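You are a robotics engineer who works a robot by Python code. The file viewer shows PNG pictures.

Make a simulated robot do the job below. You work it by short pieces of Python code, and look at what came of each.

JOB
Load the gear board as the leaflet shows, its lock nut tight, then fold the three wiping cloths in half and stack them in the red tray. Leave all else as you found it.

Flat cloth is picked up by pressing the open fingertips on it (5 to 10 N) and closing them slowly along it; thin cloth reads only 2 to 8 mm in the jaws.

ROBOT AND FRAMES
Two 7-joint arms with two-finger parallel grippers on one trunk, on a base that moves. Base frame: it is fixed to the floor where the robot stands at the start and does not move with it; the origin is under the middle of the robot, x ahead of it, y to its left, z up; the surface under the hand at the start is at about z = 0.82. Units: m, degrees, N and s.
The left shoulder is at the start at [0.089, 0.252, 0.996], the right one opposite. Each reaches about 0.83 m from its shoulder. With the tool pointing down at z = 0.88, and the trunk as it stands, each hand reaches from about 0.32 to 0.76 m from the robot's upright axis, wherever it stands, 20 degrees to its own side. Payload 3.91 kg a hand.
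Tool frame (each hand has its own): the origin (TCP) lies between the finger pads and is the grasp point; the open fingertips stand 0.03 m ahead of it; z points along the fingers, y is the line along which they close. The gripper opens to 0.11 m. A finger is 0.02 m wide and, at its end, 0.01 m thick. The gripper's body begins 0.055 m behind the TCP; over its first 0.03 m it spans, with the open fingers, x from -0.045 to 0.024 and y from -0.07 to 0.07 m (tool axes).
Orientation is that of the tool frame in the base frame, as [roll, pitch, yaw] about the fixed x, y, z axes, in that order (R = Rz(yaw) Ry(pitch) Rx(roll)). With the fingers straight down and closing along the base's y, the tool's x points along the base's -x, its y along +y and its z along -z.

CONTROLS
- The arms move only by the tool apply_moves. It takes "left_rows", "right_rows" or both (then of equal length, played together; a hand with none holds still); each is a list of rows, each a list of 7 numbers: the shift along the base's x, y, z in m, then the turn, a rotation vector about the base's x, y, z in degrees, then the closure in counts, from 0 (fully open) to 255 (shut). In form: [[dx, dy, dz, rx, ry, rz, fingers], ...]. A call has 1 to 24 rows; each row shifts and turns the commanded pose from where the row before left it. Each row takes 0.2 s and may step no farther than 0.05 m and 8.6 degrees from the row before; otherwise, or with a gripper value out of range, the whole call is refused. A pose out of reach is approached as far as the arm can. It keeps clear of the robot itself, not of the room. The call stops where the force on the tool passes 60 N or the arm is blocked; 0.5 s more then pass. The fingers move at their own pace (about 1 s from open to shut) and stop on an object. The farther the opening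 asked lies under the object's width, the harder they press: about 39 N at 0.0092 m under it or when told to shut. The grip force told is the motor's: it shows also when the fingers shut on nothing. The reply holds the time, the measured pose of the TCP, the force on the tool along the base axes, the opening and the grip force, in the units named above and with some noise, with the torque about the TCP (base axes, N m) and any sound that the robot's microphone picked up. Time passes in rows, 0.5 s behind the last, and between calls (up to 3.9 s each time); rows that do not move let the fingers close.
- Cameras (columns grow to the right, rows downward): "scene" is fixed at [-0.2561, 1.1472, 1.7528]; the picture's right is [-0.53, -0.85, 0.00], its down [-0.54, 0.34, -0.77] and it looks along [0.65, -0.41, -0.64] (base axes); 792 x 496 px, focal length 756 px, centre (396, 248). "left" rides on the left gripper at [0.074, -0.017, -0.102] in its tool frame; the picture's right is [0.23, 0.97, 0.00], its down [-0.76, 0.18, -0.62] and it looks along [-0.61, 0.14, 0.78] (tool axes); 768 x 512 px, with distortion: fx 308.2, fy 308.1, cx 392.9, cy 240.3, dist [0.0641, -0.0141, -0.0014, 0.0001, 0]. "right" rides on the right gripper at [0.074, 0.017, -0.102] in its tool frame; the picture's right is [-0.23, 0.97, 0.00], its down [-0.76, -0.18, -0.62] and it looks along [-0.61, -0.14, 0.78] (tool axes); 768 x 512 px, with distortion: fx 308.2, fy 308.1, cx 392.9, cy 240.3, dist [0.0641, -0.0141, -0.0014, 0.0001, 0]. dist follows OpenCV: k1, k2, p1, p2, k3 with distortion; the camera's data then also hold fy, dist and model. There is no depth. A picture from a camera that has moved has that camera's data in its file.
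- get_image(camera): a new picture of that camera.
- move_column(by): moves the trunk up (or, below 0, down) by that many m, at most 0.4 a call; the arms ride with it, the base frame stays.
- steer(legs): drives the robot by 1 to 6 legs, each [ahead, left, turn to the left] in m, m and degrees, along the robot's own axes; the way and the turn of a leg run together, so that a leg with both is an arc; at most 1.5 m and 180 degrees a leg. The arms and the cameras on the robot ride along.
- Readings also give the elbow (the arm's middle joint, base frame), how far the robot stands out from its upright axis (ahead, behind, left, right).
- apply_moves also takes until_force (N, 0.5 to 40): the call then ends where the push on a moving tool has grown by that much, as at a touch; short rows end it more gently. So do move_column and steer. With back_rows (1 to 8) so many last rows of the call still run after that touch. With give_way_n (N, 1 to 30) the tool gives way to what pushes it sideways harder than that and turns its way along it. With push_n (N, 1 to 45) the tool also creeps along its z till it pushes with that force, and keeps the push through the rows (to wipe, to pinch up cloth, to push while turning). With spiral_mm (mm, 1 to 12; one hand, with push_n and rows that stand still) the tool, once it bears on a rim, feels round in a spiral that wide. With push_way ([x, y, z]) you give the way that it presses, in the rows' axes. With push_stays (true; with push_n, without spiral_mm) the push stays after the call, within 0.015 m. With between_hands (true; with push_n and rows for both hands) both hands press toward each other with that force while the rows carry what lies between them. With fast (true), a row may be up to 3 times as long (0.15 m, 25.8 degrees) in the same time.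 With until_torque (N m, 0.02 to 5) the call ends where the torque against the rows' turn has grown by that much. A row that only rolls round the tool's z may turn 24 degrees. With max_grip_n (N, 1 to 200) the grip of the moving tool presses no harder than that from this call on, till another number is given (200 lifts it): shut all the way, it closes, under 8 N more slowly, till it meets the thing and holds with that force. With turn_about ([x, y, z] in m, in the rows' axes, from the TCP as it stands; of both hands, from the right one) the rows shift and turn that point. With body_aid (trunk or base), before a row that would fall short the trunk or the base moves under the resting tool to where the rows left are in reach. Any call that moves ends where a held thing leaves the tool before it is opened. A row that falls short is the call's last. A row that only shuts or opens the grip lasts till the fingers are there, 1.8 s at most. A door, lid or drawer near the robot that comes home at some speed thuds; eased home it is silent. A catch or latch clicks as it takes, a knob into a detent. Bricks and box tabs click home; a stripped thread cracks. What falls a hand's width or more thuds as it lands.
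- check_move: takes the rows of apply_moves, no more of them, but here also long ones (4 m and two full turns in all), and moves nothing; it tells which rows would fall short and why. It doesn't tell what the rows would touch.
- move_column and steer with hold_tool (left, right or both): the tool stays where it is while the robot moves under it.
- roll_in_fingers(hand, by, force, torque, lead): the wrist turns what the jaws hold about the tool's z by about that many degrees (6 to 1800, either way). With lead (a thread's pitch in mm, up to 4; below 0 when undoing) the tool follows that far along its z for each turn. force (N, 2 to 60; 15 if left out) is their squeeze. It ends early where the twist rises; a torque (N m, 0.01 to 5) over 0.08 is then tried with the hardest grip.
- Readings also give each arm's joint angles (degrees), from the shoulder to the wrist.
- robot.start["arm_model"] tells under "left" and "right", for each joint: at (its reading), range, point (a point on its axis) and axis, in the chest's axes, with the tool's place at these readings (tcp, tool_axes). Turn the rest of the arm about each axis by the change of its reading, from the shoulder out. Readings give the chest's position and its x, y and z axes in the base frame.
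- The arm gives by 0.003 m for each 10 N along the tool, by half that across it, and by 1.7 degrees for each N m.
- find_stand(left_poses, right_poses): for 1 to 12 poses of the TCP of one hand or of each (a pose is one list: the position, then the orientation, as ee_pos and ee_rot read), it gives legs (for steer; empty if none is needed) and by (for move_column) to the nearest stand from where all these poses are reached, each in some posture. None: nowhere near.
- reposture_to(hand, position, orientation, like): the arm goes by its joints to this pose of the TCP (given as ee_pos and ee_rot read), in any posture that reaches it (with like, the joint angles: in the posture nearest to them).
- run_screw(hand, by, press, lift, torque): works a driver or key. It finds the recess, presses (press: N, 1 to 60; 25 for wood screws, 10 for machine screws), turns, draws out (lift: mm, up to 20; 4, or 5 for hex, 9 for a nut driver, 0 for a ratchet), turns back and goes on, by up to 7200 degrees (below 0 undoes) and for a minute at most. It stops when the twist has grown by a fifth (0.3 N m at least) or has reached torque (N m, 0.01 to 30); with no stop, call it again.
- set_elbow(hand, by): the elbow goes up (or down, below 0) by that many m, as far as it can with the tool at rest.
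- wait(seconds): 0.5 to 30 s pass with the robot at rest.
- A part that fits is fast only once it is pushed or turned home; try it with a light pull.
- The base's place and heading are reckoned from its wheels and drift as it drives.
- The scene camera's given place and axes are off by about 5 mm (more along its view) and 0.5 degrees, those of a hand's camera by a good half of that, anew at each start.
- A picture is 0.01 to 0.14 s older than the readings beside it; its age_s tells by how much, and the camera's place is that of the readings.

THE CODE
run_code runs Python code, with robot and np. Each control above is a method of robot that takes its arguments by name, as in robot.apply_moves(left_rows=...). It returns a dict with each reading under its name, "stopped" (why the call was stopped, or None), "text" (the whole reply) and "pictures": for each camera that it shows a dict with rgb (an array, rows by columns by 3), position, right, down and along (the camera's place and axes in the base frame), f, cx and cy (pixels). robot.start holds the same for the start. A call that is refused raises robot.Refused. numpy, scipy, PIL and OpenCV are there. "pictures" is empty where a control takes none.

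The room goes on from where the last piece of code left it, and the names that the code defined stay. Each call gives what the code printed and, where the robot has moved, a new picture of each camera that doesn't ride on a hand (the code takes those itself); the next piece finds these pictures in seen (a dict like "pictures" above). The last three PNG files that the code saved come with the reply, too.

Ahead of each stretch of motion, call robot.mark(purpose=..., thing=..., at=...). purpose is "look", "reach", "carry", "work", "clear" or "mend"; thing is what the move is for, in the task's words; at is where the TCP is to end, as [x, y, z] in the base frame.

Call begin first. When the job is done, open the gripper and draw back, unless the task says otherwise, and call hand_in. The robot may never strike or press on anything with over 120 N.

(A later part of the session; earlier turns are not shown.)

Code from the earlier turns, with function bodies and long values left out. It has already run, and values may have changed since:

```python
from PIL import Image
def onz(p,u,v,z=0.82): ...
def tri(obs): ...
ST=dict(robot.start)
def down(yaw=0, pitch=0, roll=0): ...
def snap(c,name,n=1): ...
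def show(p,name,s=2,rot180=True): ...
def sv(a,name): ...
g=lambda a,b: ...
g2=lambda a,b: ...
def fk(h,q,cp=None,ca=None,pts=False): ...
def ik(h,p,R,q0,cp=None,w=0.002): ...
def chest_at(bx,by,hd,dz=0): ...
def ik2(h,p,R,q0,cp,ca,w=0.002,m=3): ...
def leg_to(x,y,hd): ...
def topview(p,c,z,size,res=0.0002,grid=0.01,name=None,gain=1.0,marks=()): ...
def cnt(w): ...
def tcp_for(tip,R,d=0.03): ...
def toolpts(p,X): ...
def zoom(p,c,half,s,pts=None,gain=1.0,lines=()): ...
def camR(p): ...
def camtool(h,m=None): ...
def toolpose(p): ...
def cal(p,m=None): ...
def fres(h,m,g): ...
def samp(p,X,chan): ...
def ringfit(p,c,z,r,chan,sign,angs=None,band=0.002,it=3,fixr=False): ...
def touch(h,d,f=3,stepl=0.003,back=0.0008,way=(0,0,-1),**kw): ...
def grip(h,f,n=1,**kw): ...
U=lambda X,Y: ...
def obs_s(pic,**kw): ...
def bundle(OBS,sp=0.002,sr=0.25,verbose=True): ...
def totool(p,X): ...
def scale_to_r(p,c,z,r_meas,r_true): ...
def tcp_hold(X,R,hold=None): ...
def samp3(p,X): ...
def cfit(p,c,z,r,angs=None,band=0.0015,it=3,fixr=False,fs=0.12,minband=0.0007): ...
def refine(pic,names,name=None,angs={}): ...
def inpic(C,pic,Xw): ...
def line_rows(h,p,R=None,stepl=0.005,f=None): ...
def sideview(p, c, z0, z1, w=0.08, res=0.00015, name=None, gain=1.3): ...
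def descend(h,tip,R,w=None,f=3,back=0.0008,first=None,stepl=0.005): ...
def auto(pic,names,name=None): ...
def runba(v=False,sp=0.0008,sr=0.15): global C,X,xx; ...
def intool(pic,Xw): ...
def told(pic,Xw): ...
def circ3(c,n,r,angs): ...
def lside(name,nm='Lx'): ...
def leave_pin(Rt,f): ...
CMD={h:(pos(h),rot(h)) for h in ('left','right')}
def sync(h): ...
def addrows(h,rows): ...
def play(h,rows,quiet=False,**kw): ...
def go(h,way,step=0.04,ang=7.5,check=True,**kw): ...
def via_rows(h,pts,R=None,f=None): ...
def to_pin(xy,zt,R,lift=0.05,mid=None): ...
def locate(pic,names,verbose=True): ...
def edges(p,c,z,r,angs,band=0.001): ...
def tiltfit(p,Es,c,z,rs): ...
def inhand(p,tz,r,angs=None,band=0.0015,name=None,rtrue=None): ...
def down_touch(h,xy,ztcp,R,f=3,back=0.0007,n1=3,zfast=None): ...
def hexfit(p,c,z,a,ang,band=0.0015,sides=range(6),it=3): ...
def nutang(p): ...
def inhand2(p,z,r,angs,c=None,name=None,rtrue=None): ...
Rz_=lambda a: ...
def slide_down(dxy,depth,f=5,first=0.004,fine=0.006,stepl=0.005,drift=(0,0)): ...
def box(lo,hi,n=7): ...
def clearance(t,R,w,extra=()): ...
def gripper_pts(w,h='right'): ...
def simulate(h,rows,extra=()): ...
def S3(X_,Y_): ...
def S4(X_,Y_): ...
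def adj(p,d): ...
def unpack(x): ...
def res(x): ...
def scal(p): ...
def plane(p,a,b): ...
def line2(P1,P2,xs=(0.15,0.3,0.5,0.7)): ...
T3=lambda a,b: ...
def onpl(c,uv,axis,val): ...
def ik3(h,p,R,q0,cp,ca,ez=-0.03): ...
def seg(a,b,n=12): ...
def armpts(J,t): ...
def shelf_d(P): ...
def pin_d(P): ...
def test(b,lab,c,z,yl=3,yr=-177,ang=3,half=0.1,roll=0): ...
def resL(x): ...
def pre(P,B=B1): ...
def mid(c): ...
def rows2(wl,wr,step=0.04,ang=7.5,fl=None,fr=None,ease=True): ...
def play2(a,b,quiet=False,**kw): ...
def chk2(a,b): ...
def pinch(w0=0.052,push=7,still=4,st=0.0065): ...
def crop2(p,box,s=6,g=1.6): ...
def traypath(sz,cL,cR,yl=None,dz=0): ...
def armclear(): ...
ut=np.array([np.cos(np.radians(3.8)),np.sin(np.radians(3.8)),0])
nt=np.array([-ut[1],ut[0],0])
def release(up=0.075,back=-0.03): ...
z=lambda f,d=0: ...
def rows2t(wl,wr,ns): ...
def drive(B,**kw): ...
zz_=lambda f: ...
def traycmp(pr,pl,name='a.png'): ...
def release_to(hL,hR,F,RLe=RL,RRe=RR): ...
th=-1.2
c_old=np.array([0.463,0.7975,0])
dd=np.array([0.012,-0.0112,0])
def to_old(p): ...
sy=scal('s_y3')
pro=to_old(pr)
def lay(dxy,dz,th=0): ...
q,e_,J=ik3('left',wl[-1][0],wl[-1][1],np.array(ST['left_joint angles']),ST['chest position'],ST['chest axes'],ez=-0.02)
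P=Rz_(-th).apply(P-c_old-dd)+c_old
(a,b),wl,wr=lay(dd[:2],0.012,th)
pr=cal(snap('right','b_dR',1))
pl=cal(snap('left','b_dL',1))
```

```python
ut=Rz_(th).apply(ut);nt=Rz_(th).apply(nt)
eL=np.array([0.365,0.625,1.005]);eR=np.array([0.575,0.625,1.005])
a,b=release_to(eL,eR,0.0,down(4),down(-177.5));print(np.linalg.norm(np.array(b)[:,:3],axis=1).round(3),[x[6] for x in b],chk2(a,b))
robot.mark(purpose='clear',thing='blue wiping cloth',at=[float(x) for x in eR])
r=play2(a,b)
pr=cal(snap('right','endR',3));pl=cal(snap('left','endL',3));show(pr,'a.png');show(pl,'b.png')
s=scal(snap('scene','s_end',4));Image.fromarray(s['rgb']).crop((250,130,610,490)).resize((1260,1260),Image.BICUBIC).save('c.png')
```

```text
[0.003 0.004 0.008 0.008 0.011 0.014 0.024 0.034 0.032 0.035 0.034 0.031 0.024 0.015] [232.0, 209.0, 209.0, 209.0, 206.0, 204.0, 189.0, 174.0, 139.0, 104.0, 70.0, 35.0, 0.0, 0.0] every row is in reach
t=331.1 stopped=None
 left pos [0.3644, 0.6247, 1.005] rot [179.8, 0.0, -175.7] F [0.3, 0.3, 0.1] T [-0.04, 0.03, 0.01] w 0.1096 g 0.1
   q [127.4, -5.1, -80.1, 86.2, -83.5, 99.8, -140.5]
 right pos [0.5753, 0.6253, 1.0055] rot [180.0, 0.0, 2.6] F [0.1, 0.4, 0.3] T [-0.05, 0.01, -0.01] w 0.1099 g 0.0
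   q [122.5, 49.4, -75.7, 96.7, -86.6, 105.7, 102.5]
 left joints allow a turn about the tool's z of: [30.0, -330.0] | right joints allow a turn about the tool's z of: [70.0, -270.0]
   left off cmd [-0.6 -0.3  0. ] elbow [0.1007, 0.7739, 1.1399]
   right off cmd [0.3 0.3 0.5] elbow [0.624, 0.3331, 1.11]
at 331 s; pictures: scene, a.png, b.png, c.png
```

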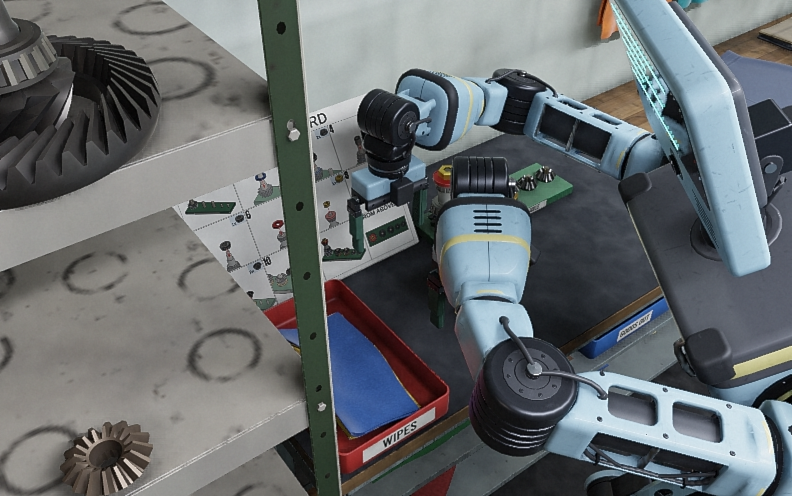

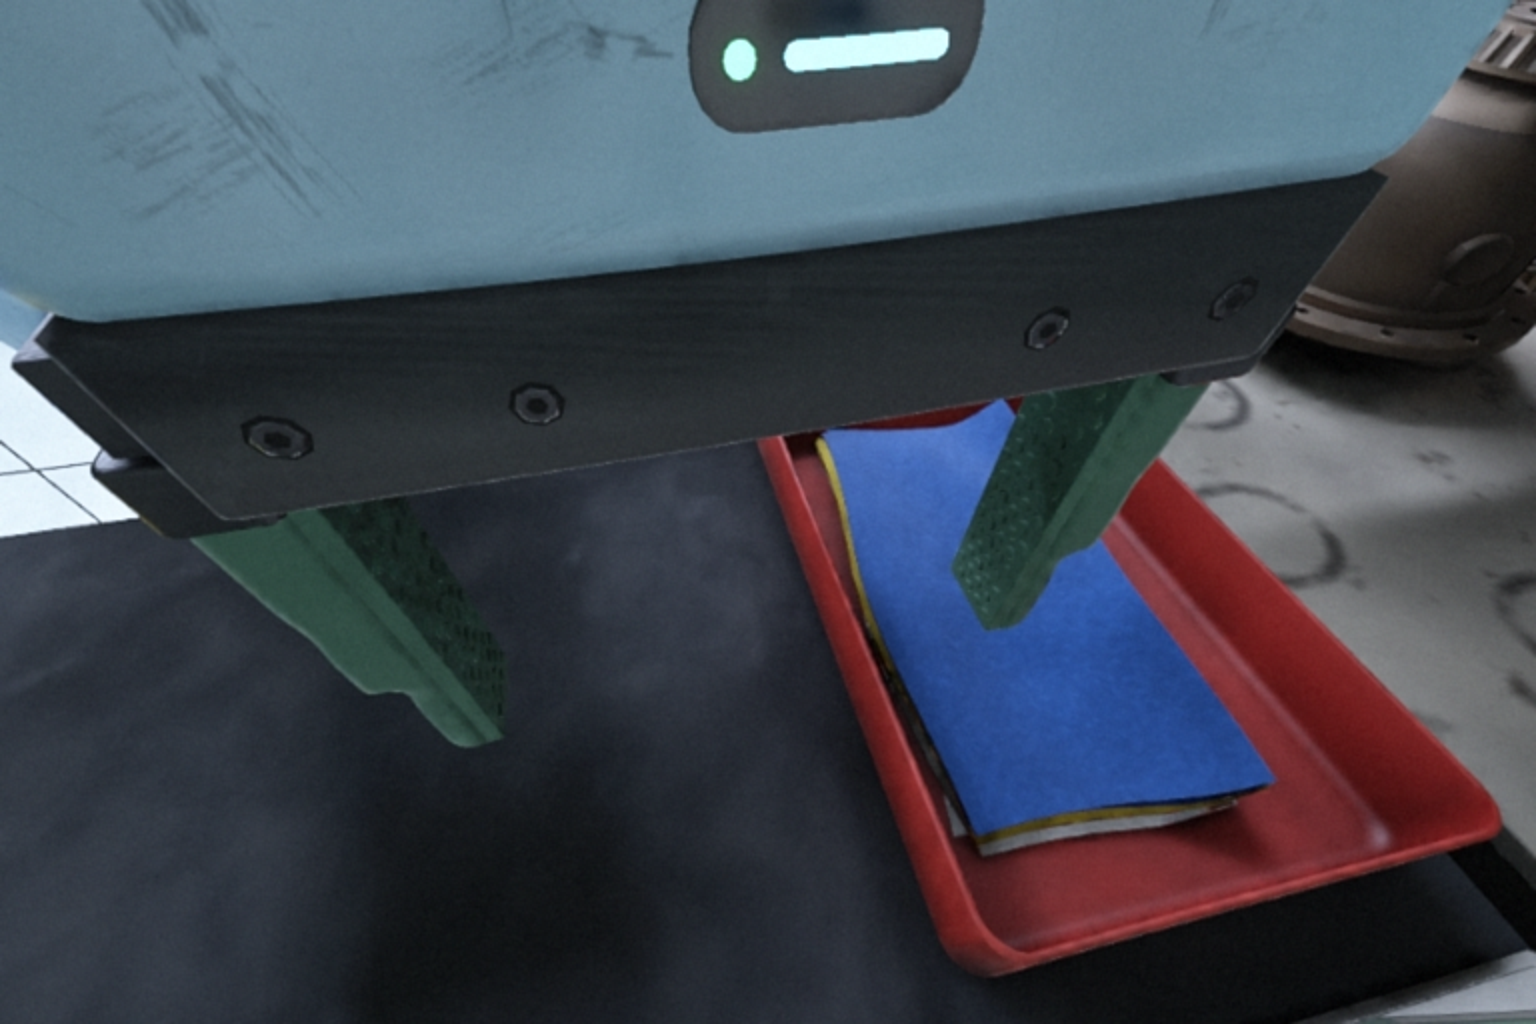

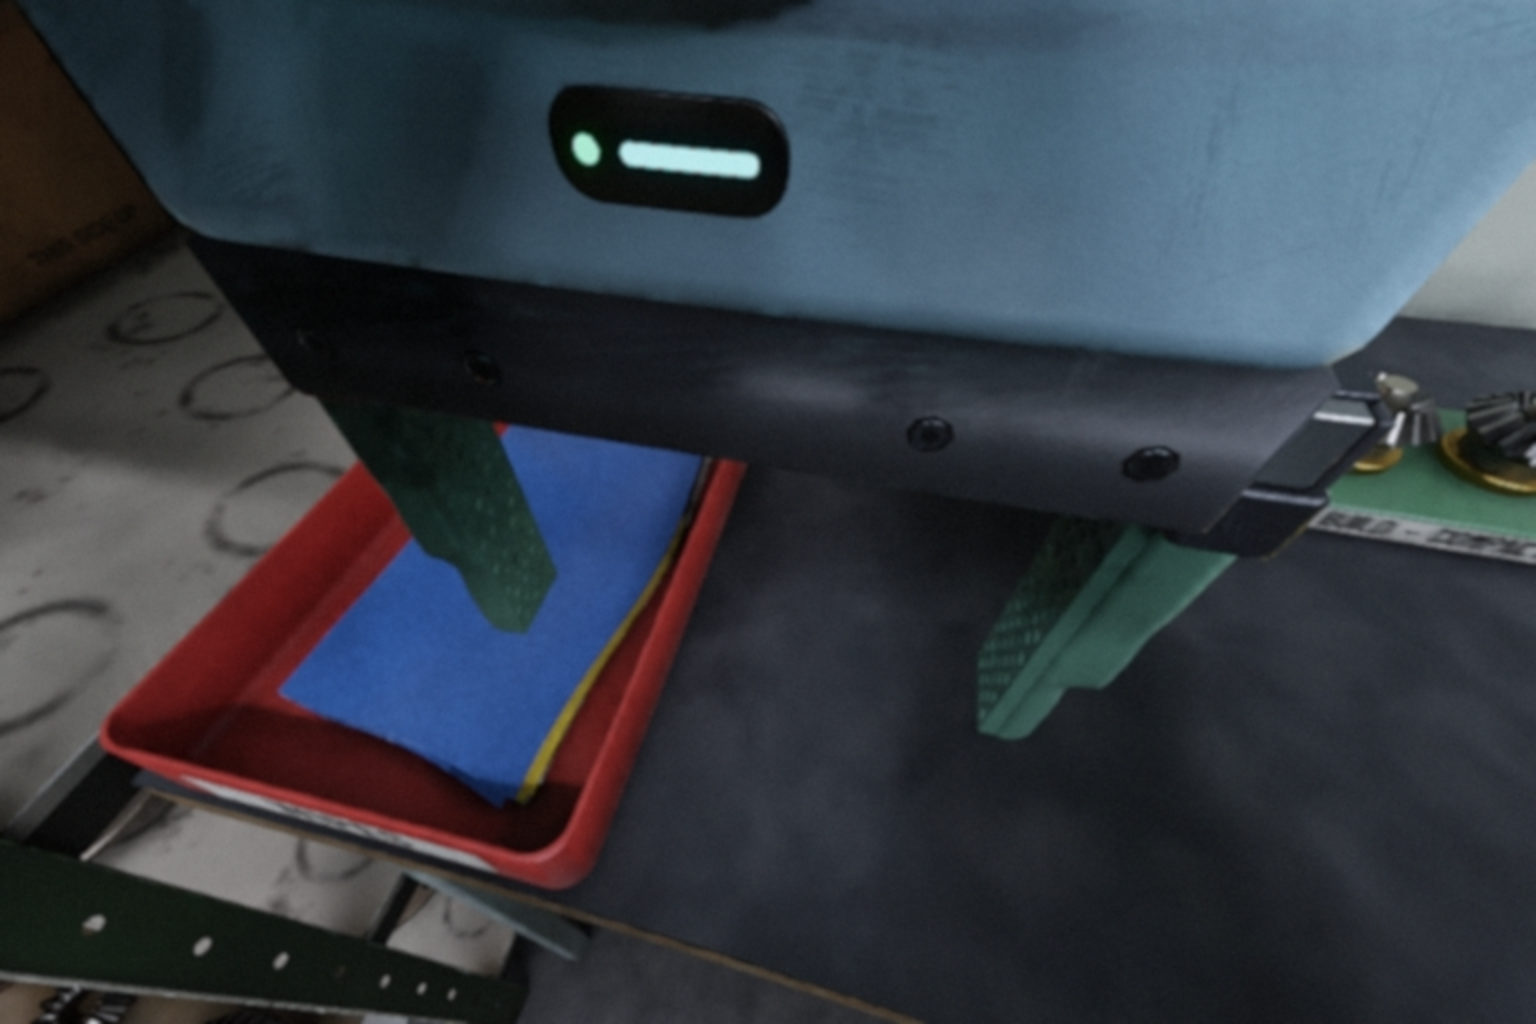

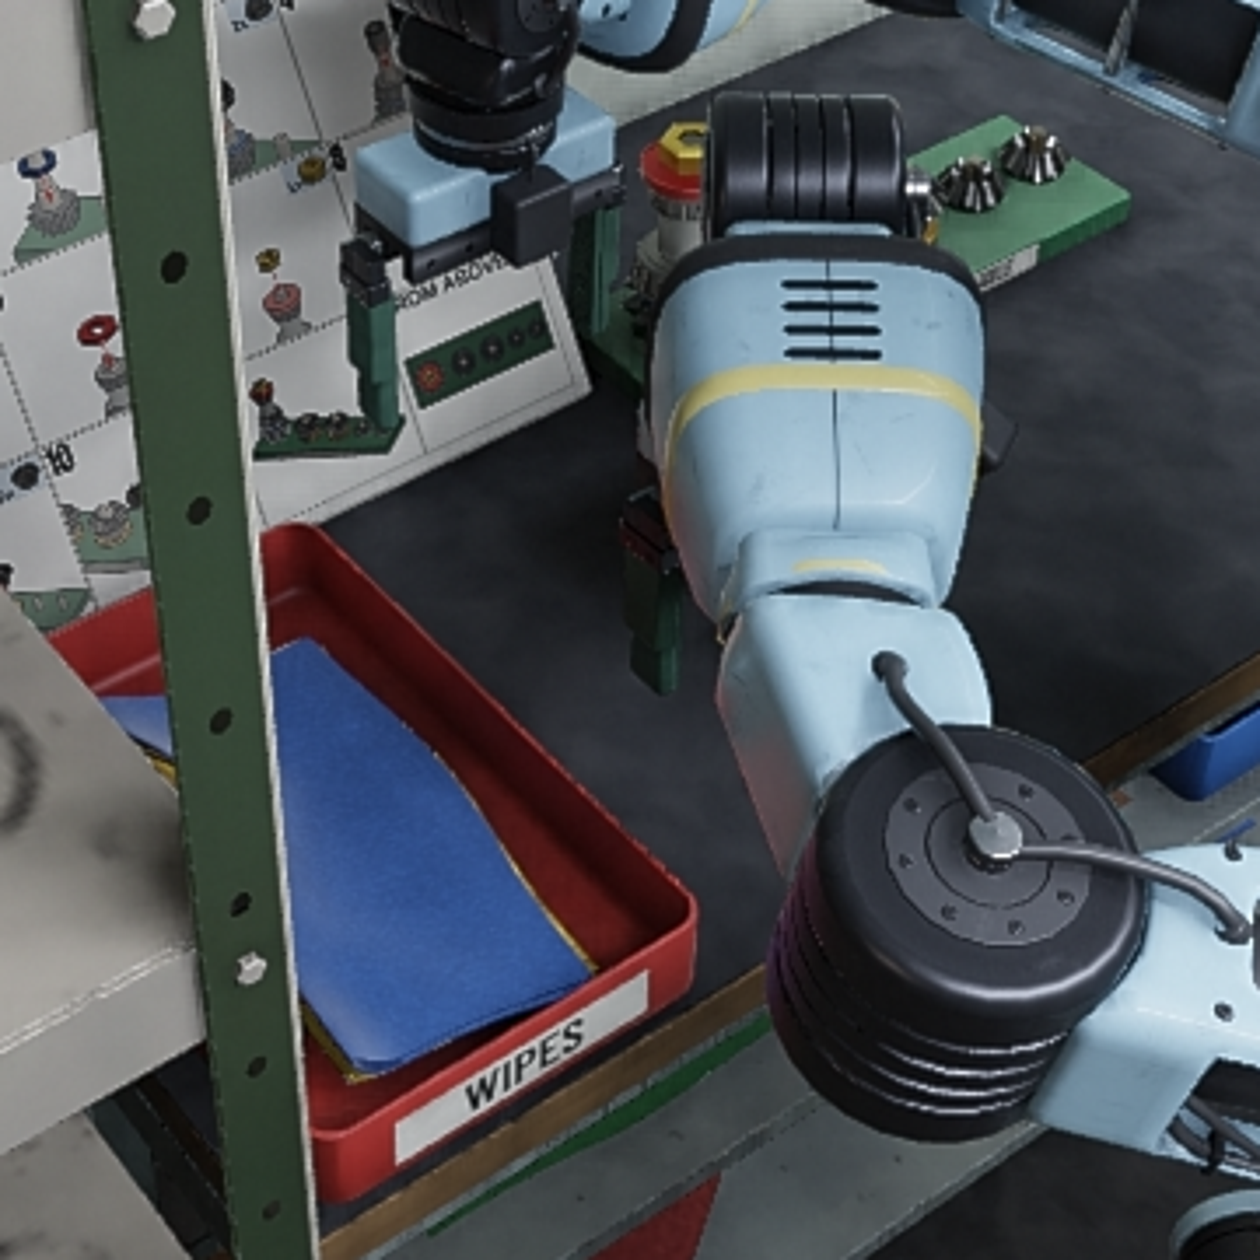

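```python
s0=robot.start['pictures']['scene']['rgb'];s=snap('scene','s_end2',3)
sv(np.concatenate([s0,s['rgb']],0),'a.png')
sv(np.concatenate([crop2(cal('w_lL'),(1236,330,1536,530),6,1.4),crop2(cal('b_lR'),(1236,824,1536,1024),6,1.4)],1),'b.png')
pr=cal(snap('right','endR2',3));topview(pr,(0.48,0.785),0.84,(0.36,0.24),0.0004,0.02,'c.png',1.3);
```

```text
at 331 s; pictures: a.png, b.png, c.png
```

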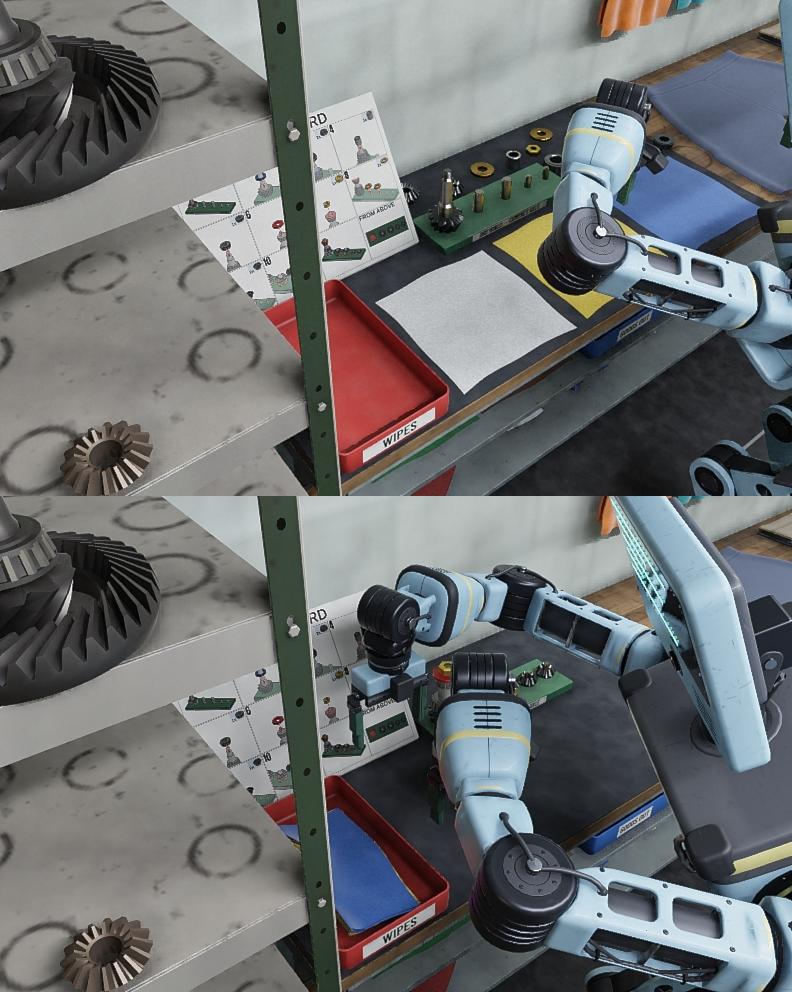

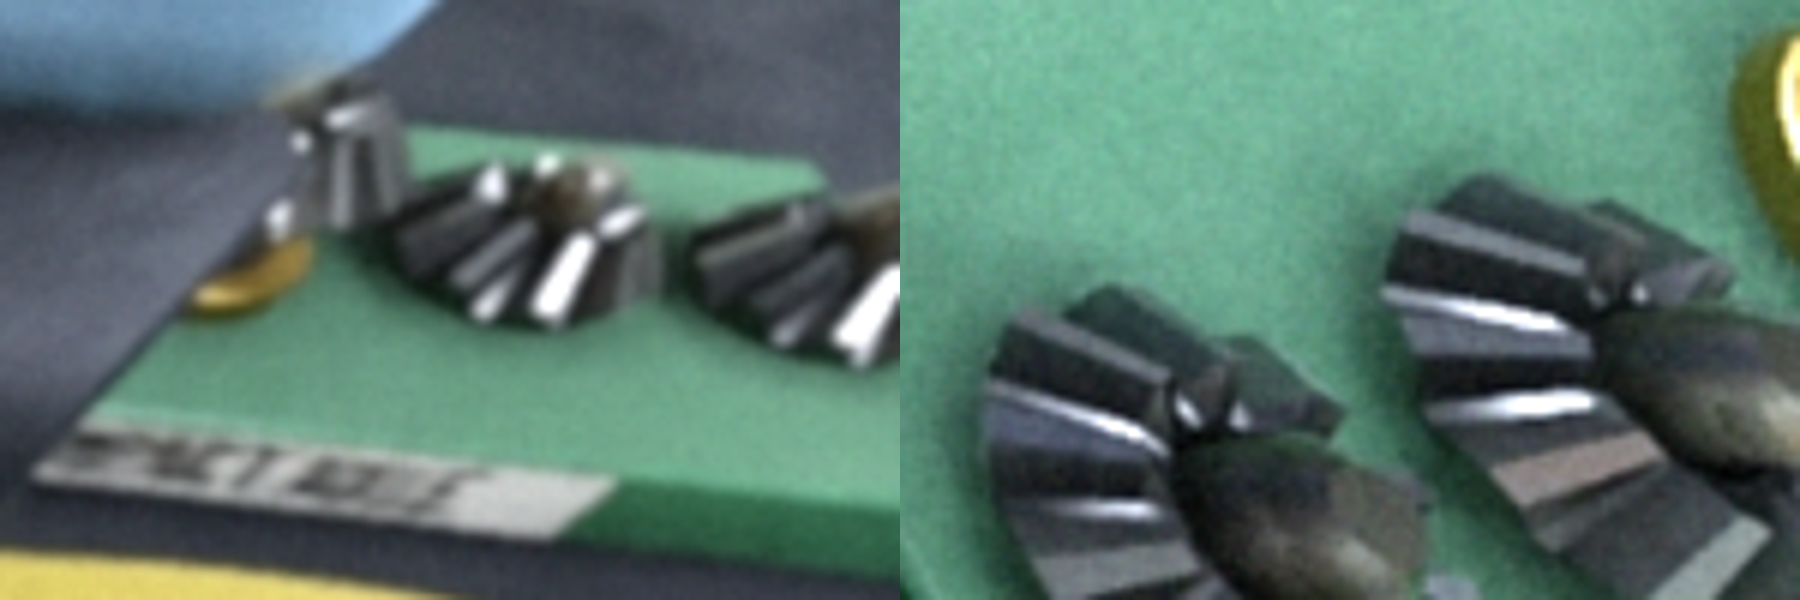

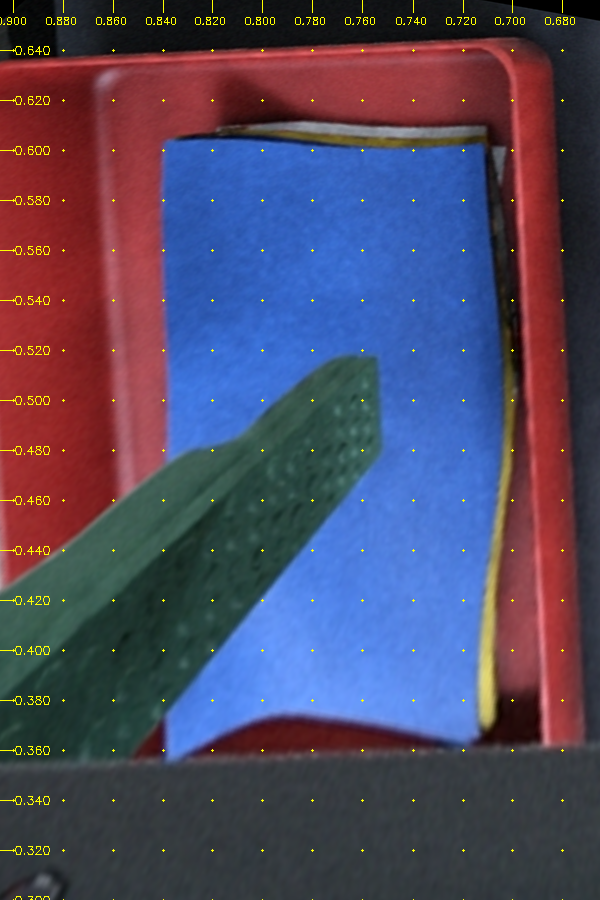

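Request:
hand_in()

```text
Handed in.
```

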